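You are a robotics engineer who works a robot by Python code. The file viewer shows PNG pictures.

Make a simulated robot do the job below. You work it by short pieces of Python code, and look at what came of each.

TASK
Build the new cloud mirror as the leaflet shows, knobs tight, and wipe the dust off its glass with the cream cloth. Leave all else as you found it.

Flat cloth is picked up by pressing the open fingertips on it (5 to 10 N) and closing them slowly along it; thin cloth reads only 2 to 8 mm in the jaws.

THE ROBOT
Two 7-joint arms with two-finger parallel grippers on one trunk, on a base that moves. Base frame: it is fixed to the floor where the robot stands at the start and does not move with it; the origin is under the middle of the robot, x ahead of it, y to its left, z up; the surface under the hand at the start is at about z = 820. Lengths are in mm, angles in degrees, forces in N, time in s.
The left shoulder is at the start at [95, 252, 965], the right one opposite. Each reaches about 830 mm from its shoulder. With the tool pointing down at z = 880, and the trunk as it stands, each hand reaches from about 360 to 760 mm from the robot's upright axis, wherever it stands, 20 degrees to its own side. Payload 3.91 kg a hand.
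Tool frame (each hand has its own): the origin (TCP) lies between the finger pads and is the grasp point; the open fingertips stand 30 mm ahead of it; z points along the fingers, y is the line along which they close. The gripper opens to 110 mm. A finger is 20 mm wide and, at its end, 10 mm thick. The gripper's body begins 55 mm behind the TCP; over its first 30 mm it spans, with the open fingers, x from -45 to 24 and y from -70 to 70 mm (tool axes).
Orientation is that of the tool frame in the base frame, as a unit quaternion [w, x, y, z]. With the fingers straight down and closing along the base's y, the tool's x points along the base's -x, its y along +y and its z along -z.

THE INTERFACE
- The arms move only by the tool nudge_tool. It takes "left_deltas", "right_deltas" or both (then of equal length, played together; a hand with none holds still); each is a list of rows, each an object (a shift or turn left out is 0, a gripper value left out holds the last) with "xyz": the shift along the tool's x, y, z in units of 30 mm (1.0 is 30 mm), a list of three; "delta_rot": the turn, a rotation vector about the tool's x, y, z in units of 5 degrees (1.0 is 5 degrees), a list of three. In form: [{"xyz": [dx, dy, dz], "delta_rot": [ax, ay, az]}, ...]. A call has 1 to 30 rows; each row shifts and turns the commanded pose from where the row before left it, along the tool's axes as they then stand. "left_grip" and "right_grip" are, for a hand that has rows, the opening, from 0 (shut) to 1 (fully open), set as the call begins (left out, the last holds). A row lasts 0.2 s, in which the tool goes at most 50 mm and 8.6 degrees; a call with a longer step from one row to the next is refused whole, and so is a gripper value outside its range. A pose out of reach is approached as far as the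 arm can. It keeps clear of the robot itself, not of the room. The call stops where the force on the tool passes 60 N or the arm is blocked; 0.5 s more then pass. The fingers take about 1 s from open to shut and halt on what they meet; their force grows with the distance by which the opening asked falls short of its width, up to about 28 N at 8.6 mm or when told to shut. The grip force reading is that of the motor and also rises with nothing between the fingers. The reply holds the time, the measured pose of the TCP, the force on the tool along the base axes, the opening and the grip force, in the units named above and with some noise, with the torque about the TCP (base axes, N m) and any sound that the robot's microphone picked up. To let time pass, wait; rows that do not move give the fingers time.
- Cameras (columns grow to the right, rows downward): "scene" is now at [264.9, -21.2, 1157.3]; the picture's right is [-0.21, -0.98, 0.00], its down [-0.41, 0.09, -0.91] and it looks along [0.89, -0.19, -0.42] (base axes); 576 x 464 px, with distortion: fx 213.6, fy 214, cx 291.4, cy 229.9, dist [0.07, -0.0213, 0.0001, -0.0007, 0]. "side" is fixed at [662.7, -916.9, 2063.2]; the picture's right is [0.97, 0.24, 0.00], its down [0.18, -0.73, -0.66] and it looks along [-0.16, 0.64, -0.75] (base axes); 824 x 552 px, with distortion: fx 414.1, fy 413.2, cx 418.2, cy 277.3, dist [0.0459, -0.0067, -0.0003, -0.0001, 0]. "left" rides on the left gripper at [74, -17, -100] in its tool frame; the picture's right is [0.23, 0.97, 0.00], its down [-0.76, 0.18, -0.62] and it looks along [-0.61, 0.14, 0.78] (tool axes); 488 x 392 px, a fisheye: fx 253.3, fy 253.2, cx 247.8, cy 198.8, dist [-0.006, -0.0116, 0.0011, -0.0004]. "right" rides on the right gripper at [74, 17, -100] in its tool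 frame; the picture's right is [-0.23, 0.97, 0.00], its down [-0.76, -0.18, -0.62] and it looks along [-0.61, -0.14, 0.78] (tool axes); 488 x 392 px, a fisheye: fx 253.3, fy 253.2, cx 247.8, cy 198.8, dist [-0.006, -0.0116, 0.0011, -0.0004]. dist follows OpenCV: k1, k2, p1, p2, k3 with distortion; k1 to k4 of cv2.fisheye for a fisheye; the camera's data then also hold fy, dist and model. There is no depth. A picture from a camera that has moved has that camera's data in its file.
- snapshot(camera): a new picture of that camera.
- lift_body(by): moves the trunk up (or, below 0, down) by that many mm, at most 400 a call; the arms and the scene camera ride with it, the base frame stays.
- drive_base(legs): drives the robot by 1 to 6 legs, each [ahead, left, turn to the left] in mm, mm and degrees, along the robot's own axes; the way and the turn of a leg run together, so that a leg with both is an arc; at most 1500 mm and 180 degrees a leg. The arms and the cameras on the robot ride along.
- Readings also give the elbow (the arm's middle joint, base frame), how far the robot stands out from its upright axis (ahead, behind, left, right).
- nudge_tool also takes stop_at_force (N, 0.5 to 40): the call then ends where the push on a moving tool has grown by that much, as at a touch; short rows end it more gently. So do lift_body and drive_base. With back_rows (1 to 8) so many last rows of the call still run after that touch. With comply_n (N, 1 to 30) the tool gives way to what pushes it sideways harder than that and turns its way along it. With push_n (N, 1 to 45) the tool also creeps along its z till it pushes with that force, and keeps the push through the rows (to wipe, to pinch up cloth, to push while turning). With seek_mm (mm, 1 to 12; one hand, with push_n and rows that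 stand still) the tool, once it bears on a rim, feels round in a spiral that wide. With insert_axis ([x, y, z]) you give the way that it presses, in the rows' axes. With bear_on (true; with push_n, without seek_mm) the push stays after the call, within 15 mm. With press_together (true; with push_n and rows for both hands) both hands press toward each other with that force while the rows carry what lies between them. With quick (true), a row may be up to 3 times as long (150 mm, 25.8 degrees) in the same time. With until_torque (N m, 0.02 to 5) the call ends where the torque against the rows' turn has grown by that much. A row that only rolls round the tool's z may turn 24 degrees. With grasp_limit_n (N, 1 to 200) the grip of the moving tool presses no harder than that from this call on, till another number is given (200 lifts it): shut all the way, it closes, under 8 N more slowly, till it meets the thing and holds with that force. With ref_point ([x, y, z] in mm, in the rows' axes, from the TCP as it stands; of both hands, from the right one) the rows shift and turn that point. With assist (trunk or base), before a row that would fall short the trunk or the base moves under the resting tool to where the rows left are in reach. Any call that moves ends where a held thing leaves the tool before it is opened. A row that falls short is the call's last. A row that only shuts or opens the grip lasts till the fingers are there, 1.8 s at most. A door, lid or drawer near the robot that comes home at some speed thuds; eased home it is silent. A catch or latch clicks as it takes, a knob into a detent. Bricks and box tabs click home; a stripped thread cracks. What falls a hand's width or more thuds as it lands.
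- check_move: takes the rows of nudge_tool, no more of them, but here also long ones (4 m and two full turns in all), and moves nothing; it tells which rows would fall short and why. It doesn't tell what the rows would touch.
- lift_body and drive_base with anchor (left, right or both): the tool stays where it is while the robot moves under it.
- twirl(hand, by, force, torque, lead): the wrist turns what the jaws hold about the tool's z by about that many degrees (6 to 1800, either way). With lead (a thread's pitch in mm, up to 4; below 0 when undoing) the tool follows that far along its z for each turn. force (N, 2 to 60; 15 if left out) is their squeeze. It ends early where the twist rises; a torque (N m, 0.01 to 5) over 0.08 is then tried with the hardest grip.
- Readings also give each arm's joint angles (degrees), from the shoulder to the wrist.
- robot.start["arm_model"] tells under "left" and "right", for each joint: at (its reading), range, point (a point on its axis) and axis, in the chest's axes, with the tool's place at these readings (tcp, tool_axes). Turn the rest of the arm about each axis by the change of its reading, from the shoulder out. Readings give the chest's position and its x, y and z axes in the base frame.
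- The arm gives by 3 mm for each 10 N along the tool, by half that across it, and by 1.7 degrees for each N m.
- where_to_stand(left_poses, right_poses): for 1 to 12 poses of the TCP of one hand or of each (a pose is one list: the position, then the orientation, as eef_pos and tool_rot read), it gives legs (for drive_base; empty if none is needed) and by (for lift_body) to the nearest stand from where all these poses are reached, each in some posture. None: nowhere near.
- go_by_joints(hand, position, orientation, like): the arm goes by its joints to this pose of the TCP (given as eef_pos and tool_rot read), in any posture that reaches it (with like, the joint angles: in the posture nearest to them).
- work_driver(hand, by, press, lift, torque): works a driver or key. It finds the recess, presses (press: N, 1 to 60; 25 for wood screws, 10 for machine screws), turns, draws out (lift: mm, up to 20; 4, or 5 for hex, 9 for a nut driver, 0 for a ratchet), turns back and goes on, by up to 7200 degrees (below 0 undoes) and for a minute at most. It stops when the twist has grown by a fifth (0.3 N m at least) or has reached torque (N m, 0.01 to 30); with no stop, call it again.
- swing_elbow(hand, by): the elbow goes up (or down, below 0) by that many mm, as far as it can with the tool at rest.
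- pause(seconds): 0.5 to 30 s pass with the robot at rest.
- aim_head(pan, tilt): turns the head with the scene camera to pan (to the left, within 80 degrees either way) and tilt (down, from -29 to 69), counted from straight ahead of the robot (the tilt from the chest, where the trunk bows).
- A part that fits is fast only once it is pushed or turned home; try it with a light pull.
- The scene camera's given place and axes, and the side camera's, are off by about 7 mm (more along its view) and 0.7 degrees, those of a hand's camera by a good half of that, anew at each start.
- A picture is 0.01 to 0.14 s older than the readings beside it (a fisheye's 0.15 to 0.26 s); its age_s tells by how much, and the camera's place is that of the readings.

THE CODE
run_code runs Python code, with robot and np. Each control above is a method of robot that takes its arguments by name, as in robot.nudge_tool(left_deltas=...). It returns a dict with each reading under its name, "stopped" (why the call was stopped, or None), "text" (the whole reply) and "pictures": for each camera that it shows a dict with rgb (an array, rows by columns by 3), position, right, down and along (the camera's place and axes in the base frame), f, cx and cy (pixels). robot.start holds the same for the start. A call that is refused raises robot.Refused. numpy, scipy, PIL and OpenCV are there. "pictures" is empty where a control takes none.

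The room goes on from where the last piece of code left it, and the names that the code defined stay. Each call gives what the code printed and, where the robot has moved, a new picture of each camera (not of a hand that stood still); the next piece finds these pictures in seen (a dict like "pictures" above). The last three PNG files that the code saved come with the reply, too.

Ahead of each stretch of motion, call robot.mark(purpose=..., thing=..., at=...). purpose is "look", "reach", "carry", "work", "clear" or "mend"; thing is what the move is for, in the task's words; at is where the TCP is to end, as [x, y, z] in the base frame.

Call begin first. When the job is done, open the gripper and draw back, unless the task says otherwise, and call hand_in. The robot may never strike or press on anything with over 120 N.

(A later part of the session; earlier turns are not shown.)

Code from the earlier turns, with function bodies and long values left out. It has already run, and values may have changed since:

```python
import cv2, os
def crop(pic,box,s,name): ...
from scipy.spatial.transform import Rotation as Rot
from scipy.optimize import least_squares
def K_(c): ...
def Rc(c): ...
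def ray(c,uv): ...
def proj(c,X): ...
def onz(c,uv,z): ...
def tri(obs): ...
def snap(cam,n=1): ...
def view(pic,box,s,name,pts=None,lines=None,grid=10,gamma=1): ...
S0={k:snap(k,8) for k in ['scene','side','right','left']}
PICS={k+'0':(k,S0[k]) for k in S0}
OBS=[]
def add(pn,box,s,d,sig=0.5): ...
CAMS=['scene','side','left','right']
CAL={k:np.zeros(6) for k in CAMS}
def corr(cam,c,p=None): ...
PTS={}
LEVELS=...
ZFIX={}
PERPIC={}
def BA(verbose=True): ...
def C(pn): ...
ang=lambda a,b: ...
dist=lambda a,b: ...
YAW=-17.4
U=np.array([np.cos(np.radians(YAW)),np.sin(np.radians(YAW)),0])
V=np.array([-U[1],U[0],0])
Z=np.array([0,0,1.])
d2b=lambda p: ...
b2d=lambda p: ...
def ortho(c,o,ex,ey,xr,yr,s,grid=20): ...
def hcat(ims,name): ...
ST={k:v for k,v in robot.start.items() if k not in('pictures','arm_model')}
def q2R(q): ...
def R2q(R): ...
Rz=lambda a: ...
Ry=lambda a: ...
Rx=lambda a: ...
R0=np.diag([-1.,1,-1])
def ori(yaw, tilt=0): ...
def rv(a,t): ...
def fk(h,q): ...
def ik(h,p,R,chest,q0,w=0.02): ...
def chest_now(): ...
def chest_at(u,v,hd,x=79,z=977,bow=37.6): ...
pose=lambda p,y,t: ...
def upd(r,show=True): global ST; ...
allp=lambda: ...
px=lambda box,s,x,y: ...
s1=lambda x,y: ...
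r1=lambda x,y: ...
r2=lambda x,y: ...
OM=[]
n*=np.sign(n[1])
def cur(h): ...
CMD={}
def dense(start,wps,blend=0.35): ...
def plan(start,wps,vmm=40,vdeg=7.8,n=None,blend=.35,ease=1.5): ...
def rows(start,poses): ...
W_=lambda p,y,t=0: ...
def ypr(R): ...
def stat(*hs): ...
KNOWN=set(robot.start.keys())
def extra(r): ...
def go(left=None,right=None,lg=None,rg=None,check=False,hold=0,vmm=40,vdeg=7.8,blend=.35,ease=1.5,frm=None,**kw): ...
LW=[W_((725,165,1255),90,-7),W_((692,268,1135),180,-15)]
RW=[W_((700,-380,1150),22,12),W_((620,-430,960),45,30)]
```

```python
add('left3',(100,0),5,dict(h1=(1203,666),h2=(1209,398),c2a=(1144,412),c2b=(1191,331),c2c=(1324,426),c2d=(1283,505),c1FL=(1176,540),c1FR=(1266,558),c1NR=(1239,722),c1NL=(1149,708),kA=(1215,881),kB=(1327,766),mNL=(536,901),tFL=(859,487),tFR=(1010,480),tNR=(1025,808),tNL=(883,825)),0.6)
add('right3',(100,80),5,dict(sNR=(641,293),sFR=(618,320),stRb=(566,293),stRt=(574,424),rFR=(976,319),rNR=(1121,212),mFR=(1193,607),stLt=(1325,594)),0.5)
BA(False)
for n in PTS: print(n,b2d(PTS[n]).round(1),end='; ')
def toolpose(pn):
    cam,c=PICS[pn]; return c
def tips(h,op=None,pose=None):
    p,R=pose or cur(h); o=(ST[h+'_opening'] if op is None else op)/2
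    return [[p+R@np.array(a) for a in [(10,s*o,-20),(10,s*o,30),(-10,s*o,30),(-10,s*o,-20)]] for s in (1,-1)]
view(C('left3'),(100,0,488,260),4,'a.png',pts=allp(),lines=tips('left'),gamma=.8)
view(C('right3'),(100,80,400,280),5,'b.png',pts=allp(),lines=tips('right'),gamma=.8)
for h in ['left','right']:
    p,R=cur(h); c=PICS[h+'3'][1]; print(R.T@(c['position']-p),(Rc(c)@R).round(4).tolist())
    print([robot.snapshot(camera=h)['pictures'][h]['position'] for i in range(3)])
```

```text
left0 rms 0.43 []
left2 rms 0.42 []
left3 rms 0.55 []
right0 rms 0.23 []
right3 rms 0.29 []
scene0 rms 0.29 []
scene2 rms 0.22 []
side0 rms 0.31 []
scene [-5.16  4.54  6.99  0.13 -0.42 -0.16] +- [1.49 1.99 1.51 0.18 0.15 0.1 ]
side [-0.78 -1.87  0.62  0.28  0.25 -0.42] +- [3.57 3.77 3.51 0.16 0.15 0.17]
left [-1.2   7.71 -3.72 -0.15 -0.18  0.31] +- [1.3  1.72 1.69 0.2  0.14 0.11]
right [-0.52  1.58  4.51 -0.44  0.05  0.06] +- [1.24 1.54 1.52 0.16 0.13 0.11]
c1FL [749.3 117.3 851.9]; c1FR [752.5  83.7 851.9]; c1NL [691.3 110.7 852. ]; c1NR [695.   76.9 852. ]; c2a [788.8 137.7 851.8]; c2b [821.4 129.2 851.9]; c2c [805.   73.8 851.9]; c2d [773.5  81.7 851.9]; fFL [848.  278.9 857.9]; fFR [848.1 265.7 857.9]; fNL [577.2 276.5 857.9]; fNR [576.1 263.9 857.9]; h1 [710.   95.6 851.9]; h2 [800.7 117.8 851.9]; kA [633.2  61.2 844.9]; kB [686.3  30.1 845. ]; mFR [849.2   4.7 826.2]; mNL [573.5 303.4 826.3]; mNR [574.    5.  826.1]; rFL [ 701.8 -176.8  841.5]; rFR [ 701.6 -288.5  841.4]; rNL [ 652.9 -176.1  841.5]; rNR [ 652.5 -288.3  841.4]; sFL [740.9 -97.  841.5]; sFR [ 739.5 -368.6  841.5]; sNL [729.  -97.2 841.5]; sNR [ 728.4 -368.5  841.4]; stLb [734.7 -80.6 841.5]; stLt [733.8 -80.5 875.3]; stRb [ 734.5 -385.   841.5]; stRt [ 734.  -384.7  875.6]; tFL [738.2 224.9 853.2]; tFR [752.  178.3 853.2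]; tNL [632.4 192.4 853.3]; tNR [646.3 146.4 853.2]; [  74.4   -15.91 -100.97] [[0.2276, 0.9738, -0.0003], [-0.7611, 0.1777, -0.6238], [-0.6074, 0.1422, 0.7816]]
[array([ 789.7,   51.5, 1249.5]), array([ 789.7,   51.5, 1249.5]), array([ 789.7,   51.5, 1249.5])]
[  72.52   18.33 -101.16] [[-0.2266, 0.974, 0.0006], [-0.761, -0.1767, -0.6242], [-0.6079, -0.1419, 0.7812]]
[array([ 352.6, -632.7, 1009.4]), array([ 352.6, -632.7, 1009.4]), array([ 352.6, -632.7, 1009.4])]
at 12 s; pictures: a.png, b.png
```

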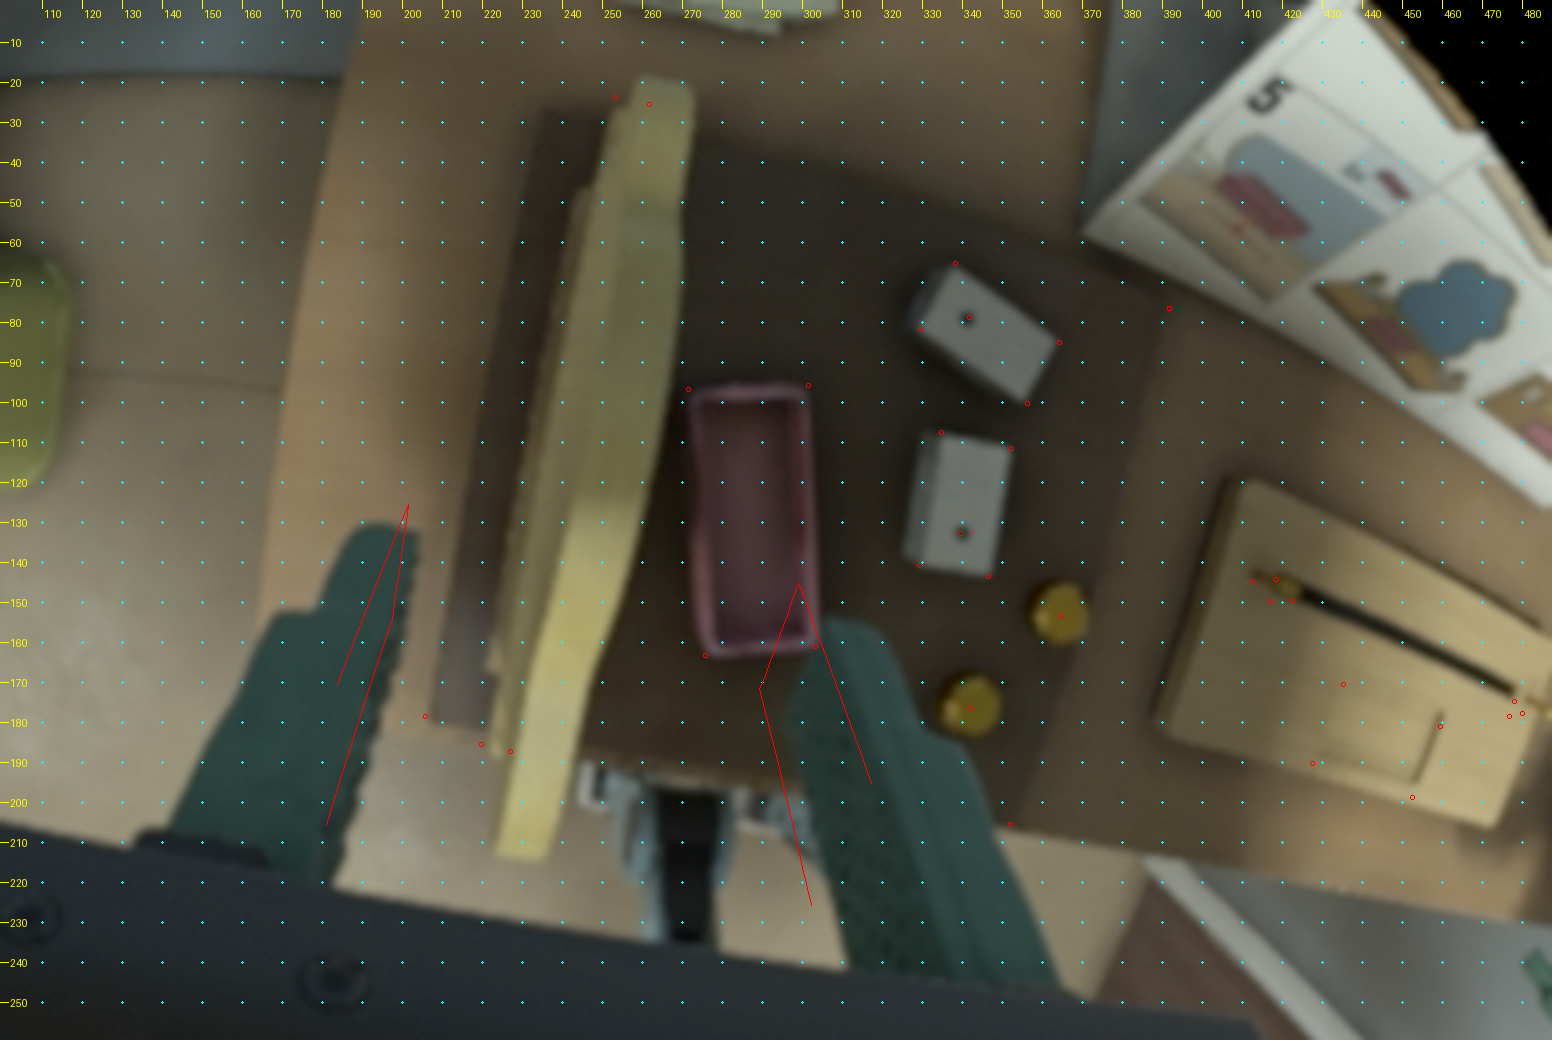

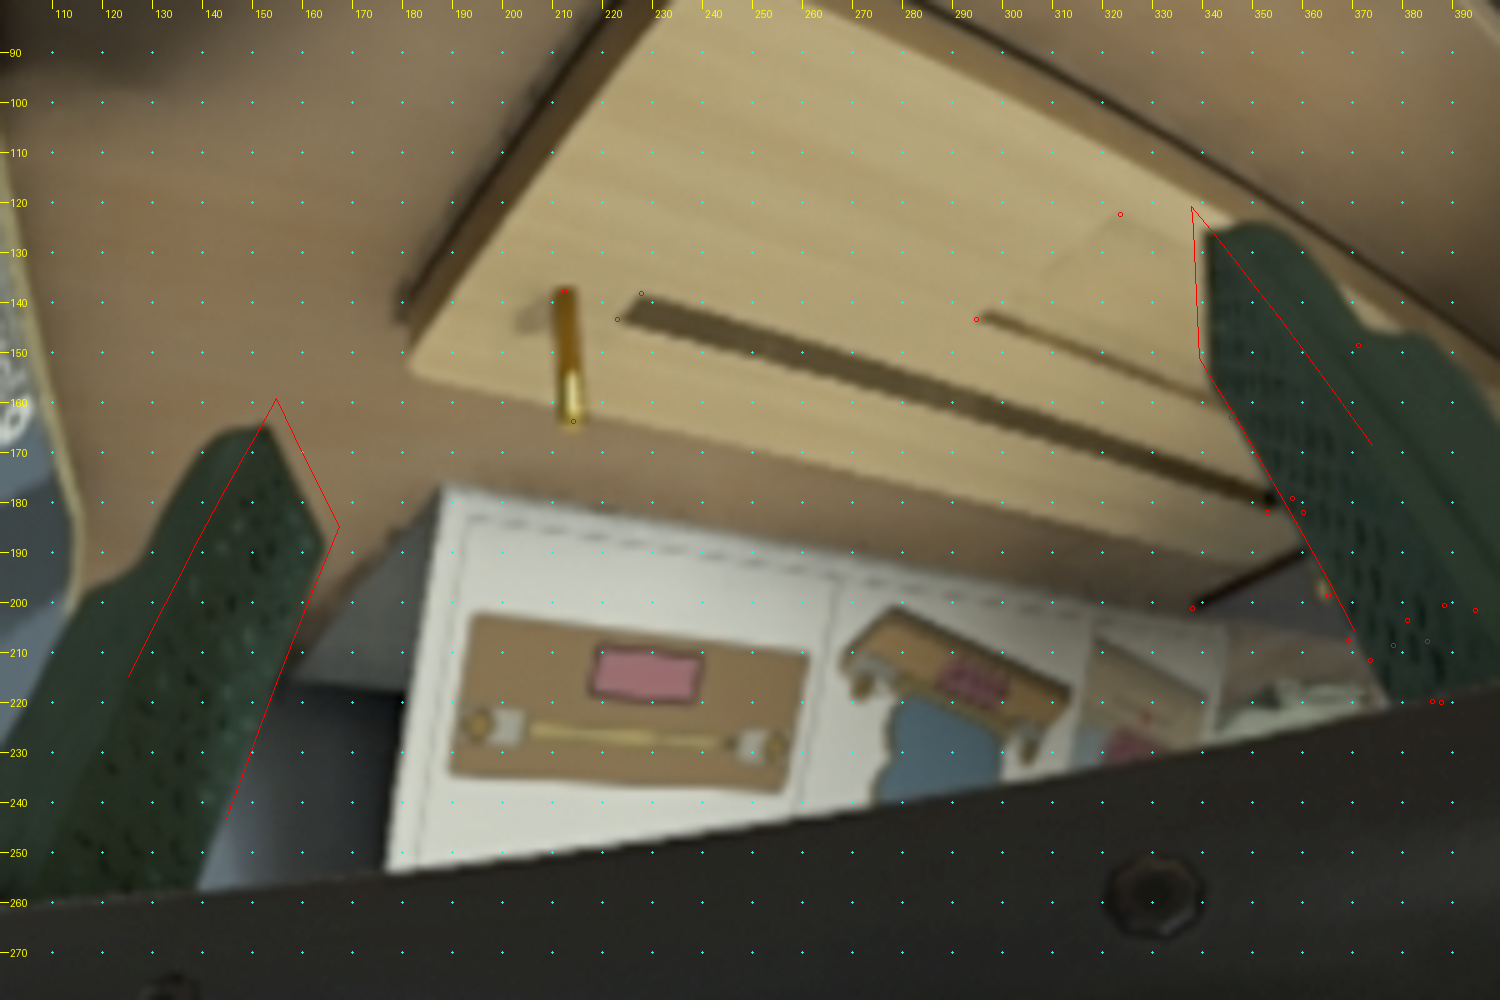

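```python
TP={'left0':(robot.start['left_eef_pos'],robot.start['left_tool_rot']),'right0':(robot.start['right_eef_pos'],robot.start['right_tool_rot']),
'left1':([459.2,81.9,1326.8],[-0.001,0,1,0]),'right1':([496.9,-278.3,1338.0],[0.013,0.001,1,0.003]),
'left2':([720.0,-167.6,1328.7],[0,.15,.989,0]),'right2':([650.7,-522.4,1340.5],[.014,.151,.988,.001]),
'left3':(ST['left_eef_pos'],ST['left_tool_rot']),'right3':(ST['right_eef_pos'],ST['right_tool_rot'])}
for pn in sorted(TP):
    p,q=TP[pn]; R=q2R(q); c=PICS[pn][1]; print(pn,R.T@(c['position']-p),(Rc(c)@R).round(4).tolist(), c['position'])
print(robot.start['pictures']['right']['position'],robot.start['pictures']['left']['position'], seen['left']['position'], seen['right']['position'])
print(PICS['scene2'][1]['position'],PICS['scene3'][1]['position'],PICS['scene2'][1]['along'],PICS['scene3'][1]['along'],ST['robot x, y, heading'],ST['chest position'])
a=cv2.cvtColor(PICS['scene2'][1]['rgb'][110:330,180:440],cv2.COLOR_RGB2GRAY).astype(np.float32); b=cv2.cvtColor(PICS['scene3'][1]['rgb'][110:330,180:440],cv2.COLOR_RGB2GRAY).astype(np.float32)
print(cv2.phaseCorrelate(a,b,cv2.createHanningWindow(a.shape[::-1],cv2.CV_32F)))
view(C('left3'),(380,110,488,220),10,'a.png',gamma=.8)
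view(C('left2'),(130,110,380,220),6,'b.png',gamma=.8)
view(C('right1'),(120,50,440,200),5,'c.png',pts=allp(),gamma=.8)
```

```text
left0 [  73.   -18.  -100.4] [[0.2278, 0.9737, -0.0013], [-0.7612, 0.1773, -0.6238], [-0.6071, 0.1431, 0.7816]] [ 384.7   63.5 1228.3]
left1 [  73.9   -19.1  -101.35] [[0.2282, 0.9736, 0.0002], [-0.762, 0.1787, -0.6225], [-0.6061, 0.1419, 0.7827]] [ 385.5   62.8 1428.3]
left2 [  72.23  -17.92 -100.8 ] [[0.2277, 0.9737, 0.0006], [-0.7613, 0.1784, -0.6234], [-0.6071, 0.1415, 0.7819]] [ 645.7 -163.3 1429.5]
left3 [  74.4   -15.91 -100.97] [[0.2276, 0.9738, -0.0003], [-0.7611, 0.1777, -0.6238], [-0.6074, 0.1422, 0.7816]] [ 789.7   51.5 1249.5]
right0 [  74.94   20.75 -100.7 ] [[-0.2247, 0.9744, 0.001], [-0.7612, -0.1749, -0.6245], [-0.6083, -0.1411, 0.781]] [ 429.3 -257.1 1231.1]
right1 [  74.03   19.05 -101.35] [[-0.226, 0.9741, 0.0018], [-0.7618, -0.1756, -0.6236], [-0.6071, -0.1423, 0.7817]] [ 420.3 -259.7 1437.5]
right2 [ 74.15  18.16 -99.36] [[-0.2248, 0.9744, 0.0012], [-0.7617, -0.1749, -0.6238], [-0.6077, -0.1412, 0.7815]] [ 582.6 -482.7 1437.9]
right3 [  72.52   18.33 -101.16] [[-0.2266, 0.974, 0.0006], [-0.761, -0.1767, -0.6242], [-0.6079, -0.1419, 0.7812]] [ 352.6 -632.7 1009.4]
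[ 429.3 -257.1 1231.1] [ 384.7   63.5 1228.3] [ 789.7   51.5 1249.5] [ 352.6 -632.7 1009.4]
[ 434.8 -164.4 1328.6] [ 434.9 -164.4 1328.5] [ 0.61 -0.19 -0.77] [ 0.61 -0.19 -0.77] [259.7, -110.6, -17.1] [296.2, -122.1, 1171.4]
((0.03635841097425896, 0.47437163010509664), 0.9814752468532986)
at 12 s; pictures: a.png, b.png, c.png
```

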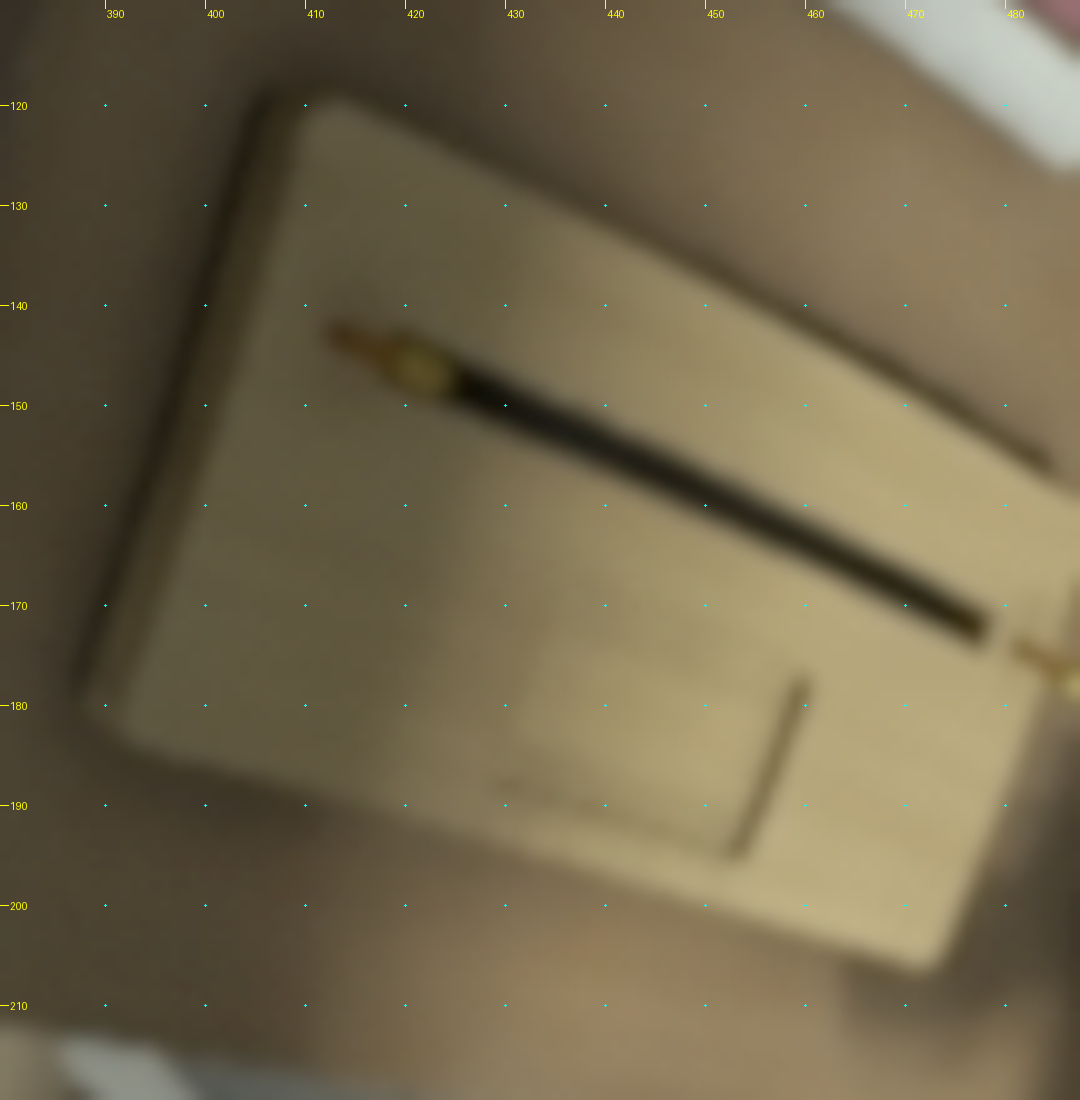

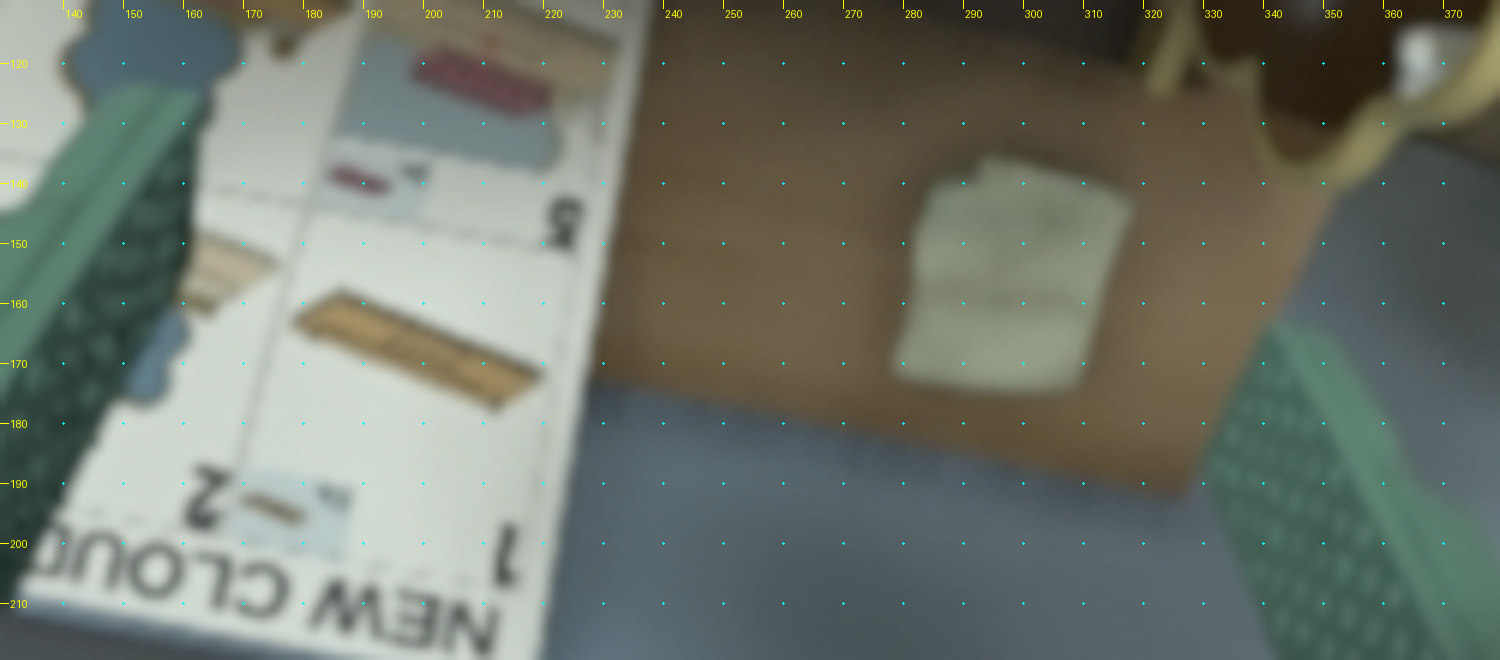

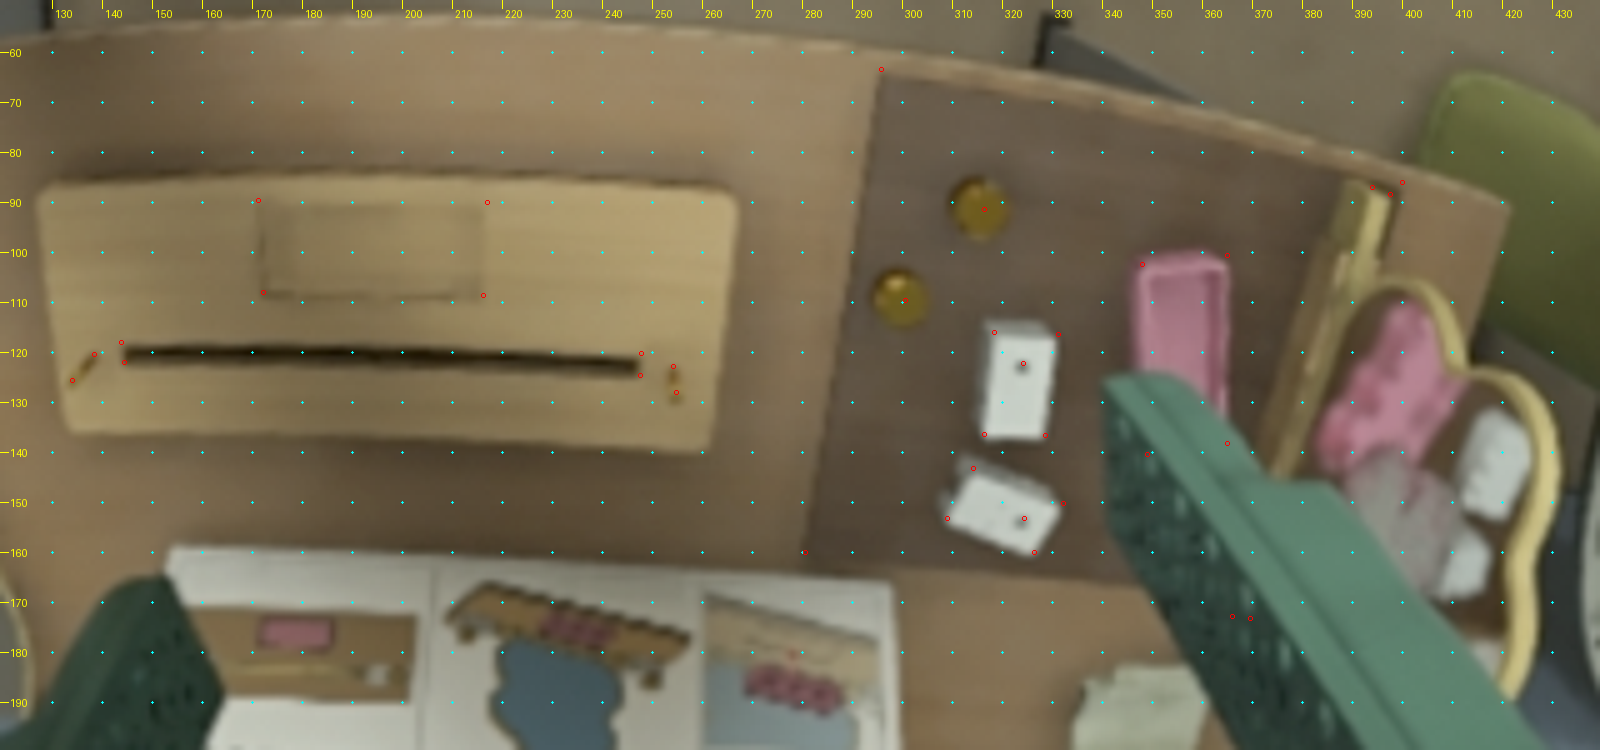

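```python
add('left3',(380,110),10,dict(stLb=(333,330),stLt=(422,369),sFR=(994,616),sNR=(981,648),stRb=(1020,648),rFR=(808,674),rNR=(741,866),rNL=(490,790)),0.7)
add('right1',(120,50),5,dict(h1=(1023,367),h2=(1022,522),kA=(981,212),kB=(902,302),c1NR=(992,335),c1NL=(1057,337),c1FL=(1043,439),c1FR=(982,438),c2d=(972,472),c2a=(1061,507),c2b=(1031,557),c2c=(945,521),sNR=(122,346),sFR=(124,365),sNL=(639,357),sFL=(639,378),stRb=(95,357),stRt=(72,384),mNR=(879,72)),0.5)
def mk(pos,R,like):
    c={k:v for k,v in like.items() if k!='rgb'}; c['position']=np.array(pos,float); c['right'],c['down'],c['along']=np.array(R); return c
NOM={'left':mk([74,-17,-100],[[0.2278,0.9737,0],[-0.7614,0.178,-0.6234],[-0.607,0.142,0.7819]],S0['left']),
     'right':mk([74,17,-100],[[-0.2278,0.9737,0],[-0.7614,-0.178,-0.6234],[-0.607,-0.142,0.7819]],S0['right'])}
TIPS={'left':[((1,-30.15),px((100,0),5,524,665)),((1,30.15),px((100,0),5,1030,768)),((-1,30.15),px((100,0),5,978,895)),((1,-54.9),px((130,110),6,212,95)),((-1,-54.9),px((130,110),6,190,255)),((1,54.9),px((130,110),6,1268,320)),((-1,54.9),px((130,110),6,1205,472))],
'right':[((1,-54.95),px((100,80),5,270,424)),((-1,-54.95),px((100,80),5,326,547)),((1,54.95),px((100,80),5,1203,230)),((-1,54.95),px((100,80),5,1208,378))]}
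FG=np.array([10.,0,30])
def BA(verbose=False):
    global FG
    names=sorted({o[1] for o in OBS if sum(p[1]==o[1] for p in OBS)>1})
    pns=sorted({o[0] for o in OBS})
    for n in names:
        if n not in PTS: PTS[n]=tri([(corr(*PICS[o[0]]),o[2]) for o in OBS if o[1]==n])[0]
    x0=np.r_[np.concatenate([CAL[k] for k in CAMS]),np.concatenate([PERPIC.get(p,np.zeros(6)) for p in pns]),np.concatenate([PTS[n] for n in names]),FG]
    o0=24+6*len(pns)
    grp={pn:[o for o in OBS if o[0]==pn and (o[1] in names)] for pn in pns}
    def f(x,rep=False):
        Pt=dict(zip(names,x[o0:-3].reshape(-1,3))); r=[]; fg=x[-3:]
        r.append((fg-[10,0,30])/[.4,.4,.5])
        for i,k in enumerate(CAMS):
            s=np.array([4,4,7,.5,.5,.5])*(1 if i<2 else .6); r.append(x[6*i:6*i+6]/s)
            if k in TIPS:
                e=proj(corr(k,NOM[k],x[6*i:6*i+6]),[(a*fg[0],b+np.sign(b)*fg[1],fg[2]) for (a,b),_ in TIPS[k]])-np.array([t[1] for t in TIPS[k]])
                r.append(e.ravel()/.7)
                if rep: print(k,'tips',e.round(1).tolist())
        for j,pn in enumerate(pns):
            cam,c=PICS[pn]; i=CAMS.index(cam); pp=x[24+6*j:30+6*j]
            r.append(pp/(np.array([1.5,1.5,1.5,.3,.3,.3])*(1 if i>1 else .5)))
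            cc=corr(cam,c,x[6*i:6*i+6]+pp); g=grp[pn]
            e=proj(cc,[Pt[o[1]] for o in g])-np.array([o[2] for o in g])
            if rep: print(pn,'rms %.2f'%np.sqrt((e**2).mean()),pp,[(o[1],v.round(1).tolist()) for o,v in zip(g,e) if np.abs(v).max()>2.2*o[3]])
            r.append((e/np.array([o[3] for o in g])[:,None]).ravel()*1.5)
        for L in LEVELS:
            z=np.array([Pt[n][2] for n in L if n in Pt])
            if len(z)>1: r.append((z-z.mean())/.2)
        for n,(z,s) in ZFIX.items(): r.append([(Pt[n][2]-z)/s])
        return np.concatenate(r)
    s=least_squares(f,x0,loss='soft_l1',f_scale=2,max_nfev=25); x=s.x
    for i,k in enumerate(CAMS): CAL[k]=x[6*i:6*i+6]
    for j,pn in enumerate(pns): PERPIC[pn]=x[24+6*j:30+6*j]
    PTS.update(zip(names,x[o0:-3].reshape(-1,3))); FG=x[-3:]
    sd=np.sqrt(np.diag(np.linalg.inv(s.jac.T@s.jac)))
    f(x,True); print(FG)
    for i,k in enumerate(CAMS): print(k,CAL[k],'+-',sd[6*i:6*i+6])
    for n in PTS: print(n,b2d(PTS[n]).round(1),end='; ')
    print()
BA()
def tool_from(h,c,true=True):
    m=corr(h,NOM[h]) if true else NOM[h]
    R=Rc(c).T@Rc(m); return c['position']-R@m['position'],R
for pn in ['left0','left2','left3','right0','right1','right3']:
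    h=pn[:-1]; a=tool_from(h,C(pn)); b=tool_from(h,PICS[pn][1],False); print(pn,'true',b2d(a[0]),ypr(a[1]),'cam',b2d(b[0]),ypr(b[1]),'read',b2d(TP[pn][0]))
view(C('left3'),(100,0,488,260),4,'a.png',pts=allp(),lines=tips('left',pose=tool_from('left',C('left3'))),gamma=.8)
```

```text
left tips [[0.4, -0.4], [-0.0, 0.4], [0.3, 0.3], [-1.4, -0.1], [0.5, 1.3], [0.0, -0.2], [-0.9, -2.0]]
right tips [[-0.4, 0.1], [0.6, 0.1], [-0.1, 0.0], [0.2, -0.2]]
left0 rms 0.38 [ 0.34  0.92 -0.76 -0.15  0.08  0.01] []
left2 rms 0.38 [ 1.27  0.2   0.43 -0.04  0.3  -0.01] []
left3 rms 0.39 [ 1.56  1.12 -0.71 -0.15 -0.16  1.4 ] []
right0 rms 0.24 [-0.2  -0.39  0.95 -0.15 -0.11 -0.06] []
right1 rms 0.15 [ 0.66  0.17  0.31  0.05 -0.06 -0.07] []
right3 rms 0.24 [-1.46  0.48 -0.66 -0.12  0.07  0.24] []
scene0 rms 0.29 [-0.05  0.19 -0.38  0.02 -0.01  0.03] []
scene2 rms 0.18 [-0.09 -0.    0.49 -0.   -0.03 -0.05] []
side0 rms 0.27 [-0.03 -0.06  0.07  0.02  0.02 -0.05] []
[ 9.52  0.29 29.85]
scene [-4.78  6.73  9.67  0.2  -0.45 -0.23] +- [1.43 1.71 1.41 0.17 0.17 0.14]
side [-0.9  -1.75  7.29  0.18  0.21 -0.57] +- [3.46 3.65 3.46 0.2  0.19 0.22]
left [-2.56  3.49 -0.98 -0.15 -0.26  0.02] +- [0.55 0.66 1.21 0.2  0.18 0.15]
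right [ 1.14  1.06  6.53 -0.25  0.1  -0.04] +- [0.55 0.61 1.05 0.19 0.18 0.14]
c1FL [747.9 116.6 851.7]; c1FR [751.   83.1 851.7]; c1NL [690.1 110.2 851.7]; c1NR [693.7  76.5 851.8]; c2a [787.2 136.8 851.6]; c2b [819.6 128.1 851.7]; c2c [803.   73.1 851.7]; c2d [771.8  81.1 851.7]; fFL [846.2 277.9 856.9]; fFR [846.4 264.7 856.9]; fNL [576.7 274.8 856.9]; fNR [575.6 262.2 856.9]; h1 [708.7  95.3 851.7]; h2 [798.9 116.9 851.7]; kA [632.4  61.  844.2]; kB [685.3  29.9 844.2]; mFR [848.4   5.3 824.6]; mNL [574.2 302.9 824.6]; mNR [574.2   4.9 824.6]; rFL [ 701.8 -175.9  840.4]; rFR [ 702.  -287.1  840.3]; rNL [ 652.8 -175.2  840.4]; rNR [ 652.8 -286.9  840.3]; sFL [740.4 -96.3 840.4]; sFR [ 739.9 -367.   840.4]; sNL [728.6 -96.7 840.4]; sNR [ 728.9 -366.9  840.3]; stLb [734.5 -80.  840.4]; stLt [733.8 -79.5 874. ]; stRb [ 734.9 -383.5  840.5]; stRt [ 734.6 -383.2  874.3]; tFL [738.3 223.9 851.8]; tFR [751.6 177.3 851.8]; tNL [632.3 192.1 851.9]; tNR [645.9 146.1 851.8]; 
left0 true [ 413.78  214.84 1129.7 ] [17.45  0.14  0.18] cam [ 413.61  214.13 1128.34] [17.41  0.01  0.08] read [ 412.38  214.64 1127.9 ]
left2 true [ 738.99   56.37 1329.34] [ 0.34 -0.01  0.19] cam [ 738.95   54.4  1329.5 ] [ 0.15  0.01 -0.03] read [ 737.17   55.38 1328.7 ]
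left3 true [ 691.47  266.9  1135.18] [178.74 -14.87   0.4 ] cam [ 692.25  268.4  1133.86] [179.98 -14.85  -0.05] read [ 692.18  269.52 1132.8 ]
right0 true [ 562.95 -111.44 1130.42] [17.45  0.19 -0.23] cam [ 562.38 -111.05 1131.21] [17.46  0.07 -0.07] read [ 564.26 -114.5  1130.4 ]
right1 true [ 556.96 -114.52 1339.19] [17.4   1.41  0.16] cam [ 556.75 -115.08 1339.38] [17.38  1.48  0.24] read [ 557.39 -116.97 1338.  ]
right3 true [ 618.87 -430.82  960.83] [45.36 30.22 -0.28] cam [ 618.37 -429.48  960.06] [45.53 30.06 -0.54] read [ 618.8  -430.98  958.2 ]
at 12 s; pictures: a.png
```

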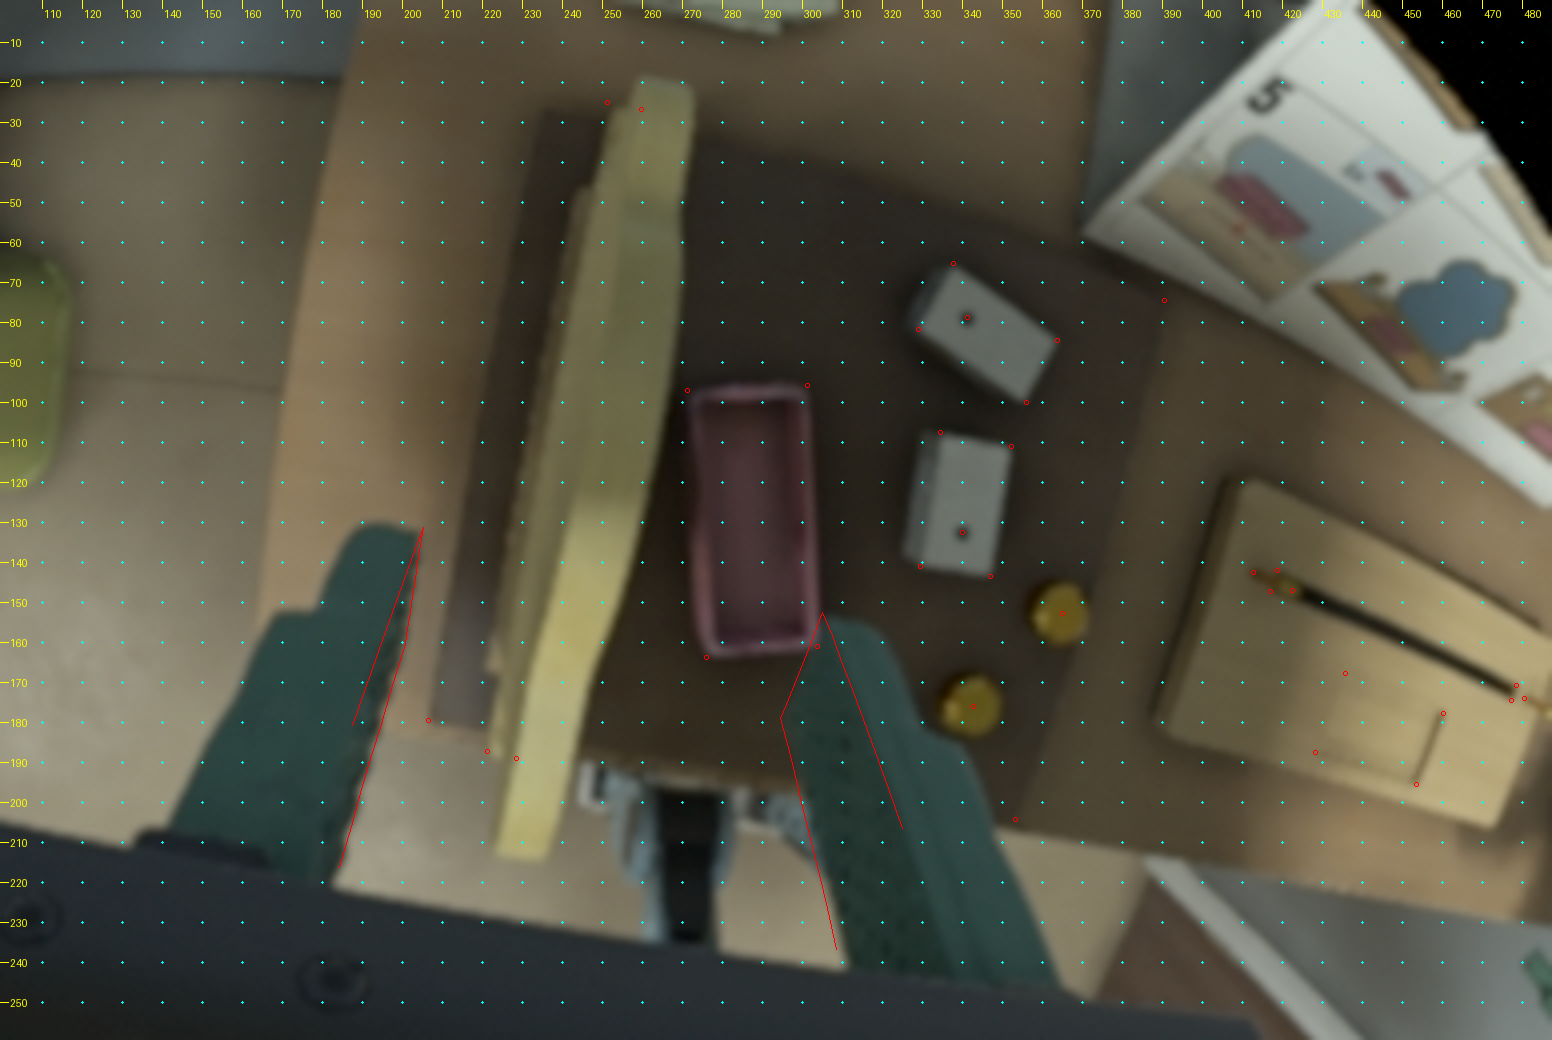

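```python
print([PICS[k][1]['age_s'] for k in ['left3','right3','left2','left1']])
upd(robot.pause(seconds=.5),False); stat()
for k in ['right','left']: PICS[k+'4']=(k,snap(k,4))
def flow(a,b,uv):
    g=lambda c: cv2.cvtColor(c['rgb'],cv2.COLOR_RGB2GRAY)
    p,st,_=cv2.calcOpticalFlowPyrLK(g(a),g(b),np.array(uv,np.float32).reshape(-1,1,2),None,winSize=(15,15),maxLevel=2)
    return p.reshape(-1,2).astype(float)
for h in ['left','right']:
    o=[x for x in OBS if x[0]==h+'3']; uv=np.array([x[2] for x in o])
    print(h,PICS[h+'4'][1]['age_s'],PICS[h+'4'][1]['position'],(flow(PICS[h+'3'][1],PICS[h+'4'][1],uv)-uv).round(1).tolist())
```

```text
[0.257, 0.229, 0.239, 0.239]
left uvz [ 692.3  269.5 1133.2] yaw,tilt,roll [179.99 -14.87  -0.07] F [-0.1 -0.6 -0.7] T [ 0.01 -0.03 -0.01] open 60.3 0.1 q [ 151.   66. -102.  126.  -78.   92.   59.] elbow [ 470.  516. 1255.]
right uvz [ 618.9 -430.9  958.3] yaw,tilt,roll [45.45 30.01 -0.45] F [0.2 0.2 0.1] T [ 0.02 -0.   -0.01] open 109.9 0.0 q [-34.  68.  57. 134.  90. -68. -22.] elbow [ 262. -597. 1093.]
left 0.235 [ 789.8   51.3 1249.8] [[1.3, 2.9], [2.9, 2.7], [2.9, 2.7], [3.0, 2.3], [2.9, 3.1], [2.3, 3.5], [1.7, 2.6], [1.8, 3.0], [1.3, 3.0], [1.0, 2.7], [0.2, 2.4], [0.3, 3.5], [0.3, -1.1], [4.7, 0.6], [2.6, 1.3], [0.4, 1.2], [0.3, 1.4], [0.9, 4.9], [0.6, 5.1], [-0.7, 6.4], [-0.7, 6.3], [-0.6, 6.5], [-0.9, 5.9], [-1.5, 5.9], [-3.2, 4.5]]
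right 0.24 [ 352.7 -632.5 1009.8] [[-0.2, 1.4], [0.1, 1.4], [0.2, 0.9], [-0.0, 0.8], [-0.3, 1.6], [-26.9, -12.3], [-0.8, 1.3], [-0.4, 1.3]]
at 13 s; pictures: scene, side
```

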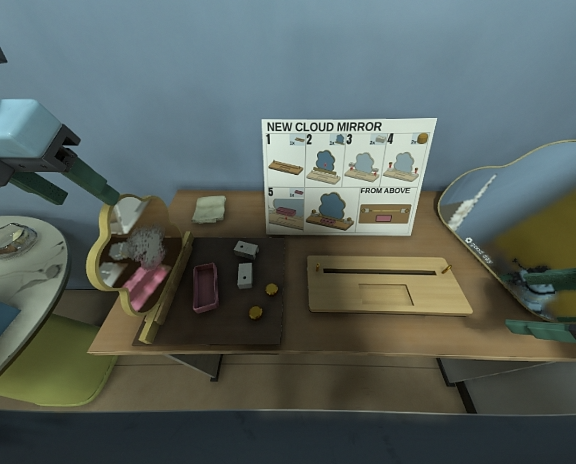

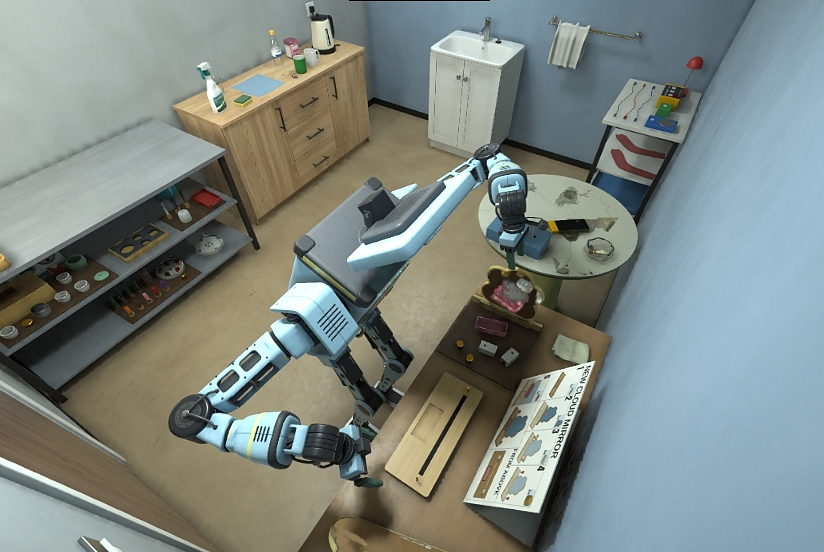

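```python
for h,skip in [('left',['mNL','tFL','tFR','tNR','tNL','rNL']),('right',['rNR'])]:
    o=[x for x in OBS if x[0]==h+'3' and x[1] not in skip]; uv=flow(PICS[h+'3'][1],PICS[h+'4'][1],[x[2] for x in o])
    OBS[:]=[x for x in OBS if x[0]!=h+'3']+[(h+'4',x[1],u,x[3]) for x,u in zip(o,uv)]
BA()
for pn in ['left4','right4']:
    h=pn[:-1]; a=tool_from(h,C(pn)); b=tool_from(h,PICS[pn][1],False); print(pn,'true',b2d(a[0]),ypr(a[1]),'cam',b2d(b[0]),ypr(b[1]))
hcat([ortho(C(p),264*V,U,Z,(550,860),(1095,810),2) for p in ['scene2','side0','left2']],'a.png')
view(C('left4'),(150,0,390,240),5,'b.png',pts=allp(),lines=[d2b([(620,v,1030),(660,v,1052),(710,v,1077),(730,v,1078),(760,v,1060),(800,v,1025),(819,v,985)]) for v in (264,276)],gamma=.8)
```

```text
left tips [[0.5, -0.5], [0.0, 0.6], [0.3, 0.4], [-1.3, -0.3], [0.5, 1.1], [0.0, -0.0], [-1.0, -1.8]]
right tips [[-0.3, 0.0], [0.6, -0.0], [-0.2, 0.1], [0.1, -0.1]]
left0 rms 0.46 [ 0.1   1.26 -0.79 -0.13 -0.05  0.13] []
left2 rms 0.36 [ 1.14  0.08  0.35 -0.    0.17  0.12] []
left4 rms 0.43 [ 0.91  0.42 -0.51 -0.2   0.14 -0.04] []
right0 rms 0.21 [-0.35 -0.17  0.93 -0.19 -0.12  0.01] []
right1 rms 0.15 [ 0.57  0.09  0.53  0.02 -0.08 -0.  ] []
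right4 rms 0.18 [-1.02  0.29 -1.54 -0.06  0.15 -0.05] []
scene0 rms 0.27 [-0.05  0.11 -0.28  0.04 -0.01  0.02] [('stLt', [-0.3, 1.1])]
scene2 rms 0.18 [-0.08  0.06  0.37 -0.02 -0.03 -0.04] []
side0 rms 0.25 [-0.04 -0.06  0.09  0.02  0.02 -0.04] []
[ 9.52  0.34 29.85]
scene [-4.31  5.78  9.82  0.18 -0.46 -0.2 ] +- [1.43 1.73 1.42 0.17 0.17 0.14]
side [-1.26 -1.67  8.96  0.19  0.24 -0.56] +- [3.49 3.64 3.49 0.2  0.2  0.22]
left [-2.82  3.34 -1.14 -0.21 -0.15 -0.1 ] +- [0.54 0.67 1.24 0.21 0.18 0.15]
right [ 1.11  1.07  6.31 -0.26  0.11 -0.09] +- [0.56 0.62 1.07 0.19 0.18 0.14]
c1FL [747.8 116.1 853.1]; c1FR [751.   82.6 853.1]; c1NL [690.  109.6 853.1]; c1NR [693.7  75.8 853.2]; c2a [786.9 136.1 853. ]; c2b [819.6 127.7 853.1]; c2c [802.9  72.6 853.2]; c2d [771.6  80.5 853.2]; fFL [846.1 277.1 858.1]; fFR [846.2 264.  858.1]; fNL [577.1 274.1 858.1]; fNR [576.  261.6 858.1]; h1 [708.6  94.7 853.1]; h2 [798.7 116.3 853.1]; kA [632.7  60.5 845.5]; kB [685.2  29.5 845.6]; mFR [848.3   5.  825.8]; mNL [574.6 302.5 825.8]; mNR [574.5   4.6 825.7]; rFL [ 701.7 -175.8  841.7]; rFR [ 701.9 -286.8  841.6]; rNL [ 653.  -175.2  841.7]; rNR [ 652.9 -286.5  841.7]; sFL [740.3 -96.5 841.7]; sFR [ 739.6 -366.5  841.7]; sNL [728.5 -96.8 841.7]; sNR [ 728.7 -366.6  841.5]; stLb [734.4 -80.2 841.8]; stLt [733.4 -79.7 875.1]; stRb [ 734.5 -383.   841.7]; stRt [ 734.3 -382.7  875.3]; tFL [737.8 223.1 852.9]; tFR [750.4 176.7 852.9]; tNL [634.3 192.  852.9]; tNR [645.7 146.3 852.9]; 
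left4 true [ 692.06  267.12 1135.03] [-179.99  -14.66    0.06] cam [ 692.38  268.4  1134.15] [179.88 -14.84  -0.1 ]
right4 true [ 617.77 -430.69  961.19] [45.64 30.07 -0.5 ] cam [ 618.37 -429.32  960.31] [45.48 29.99 -0.5 ]
at 13 s; pictures: a.png, b.png
```

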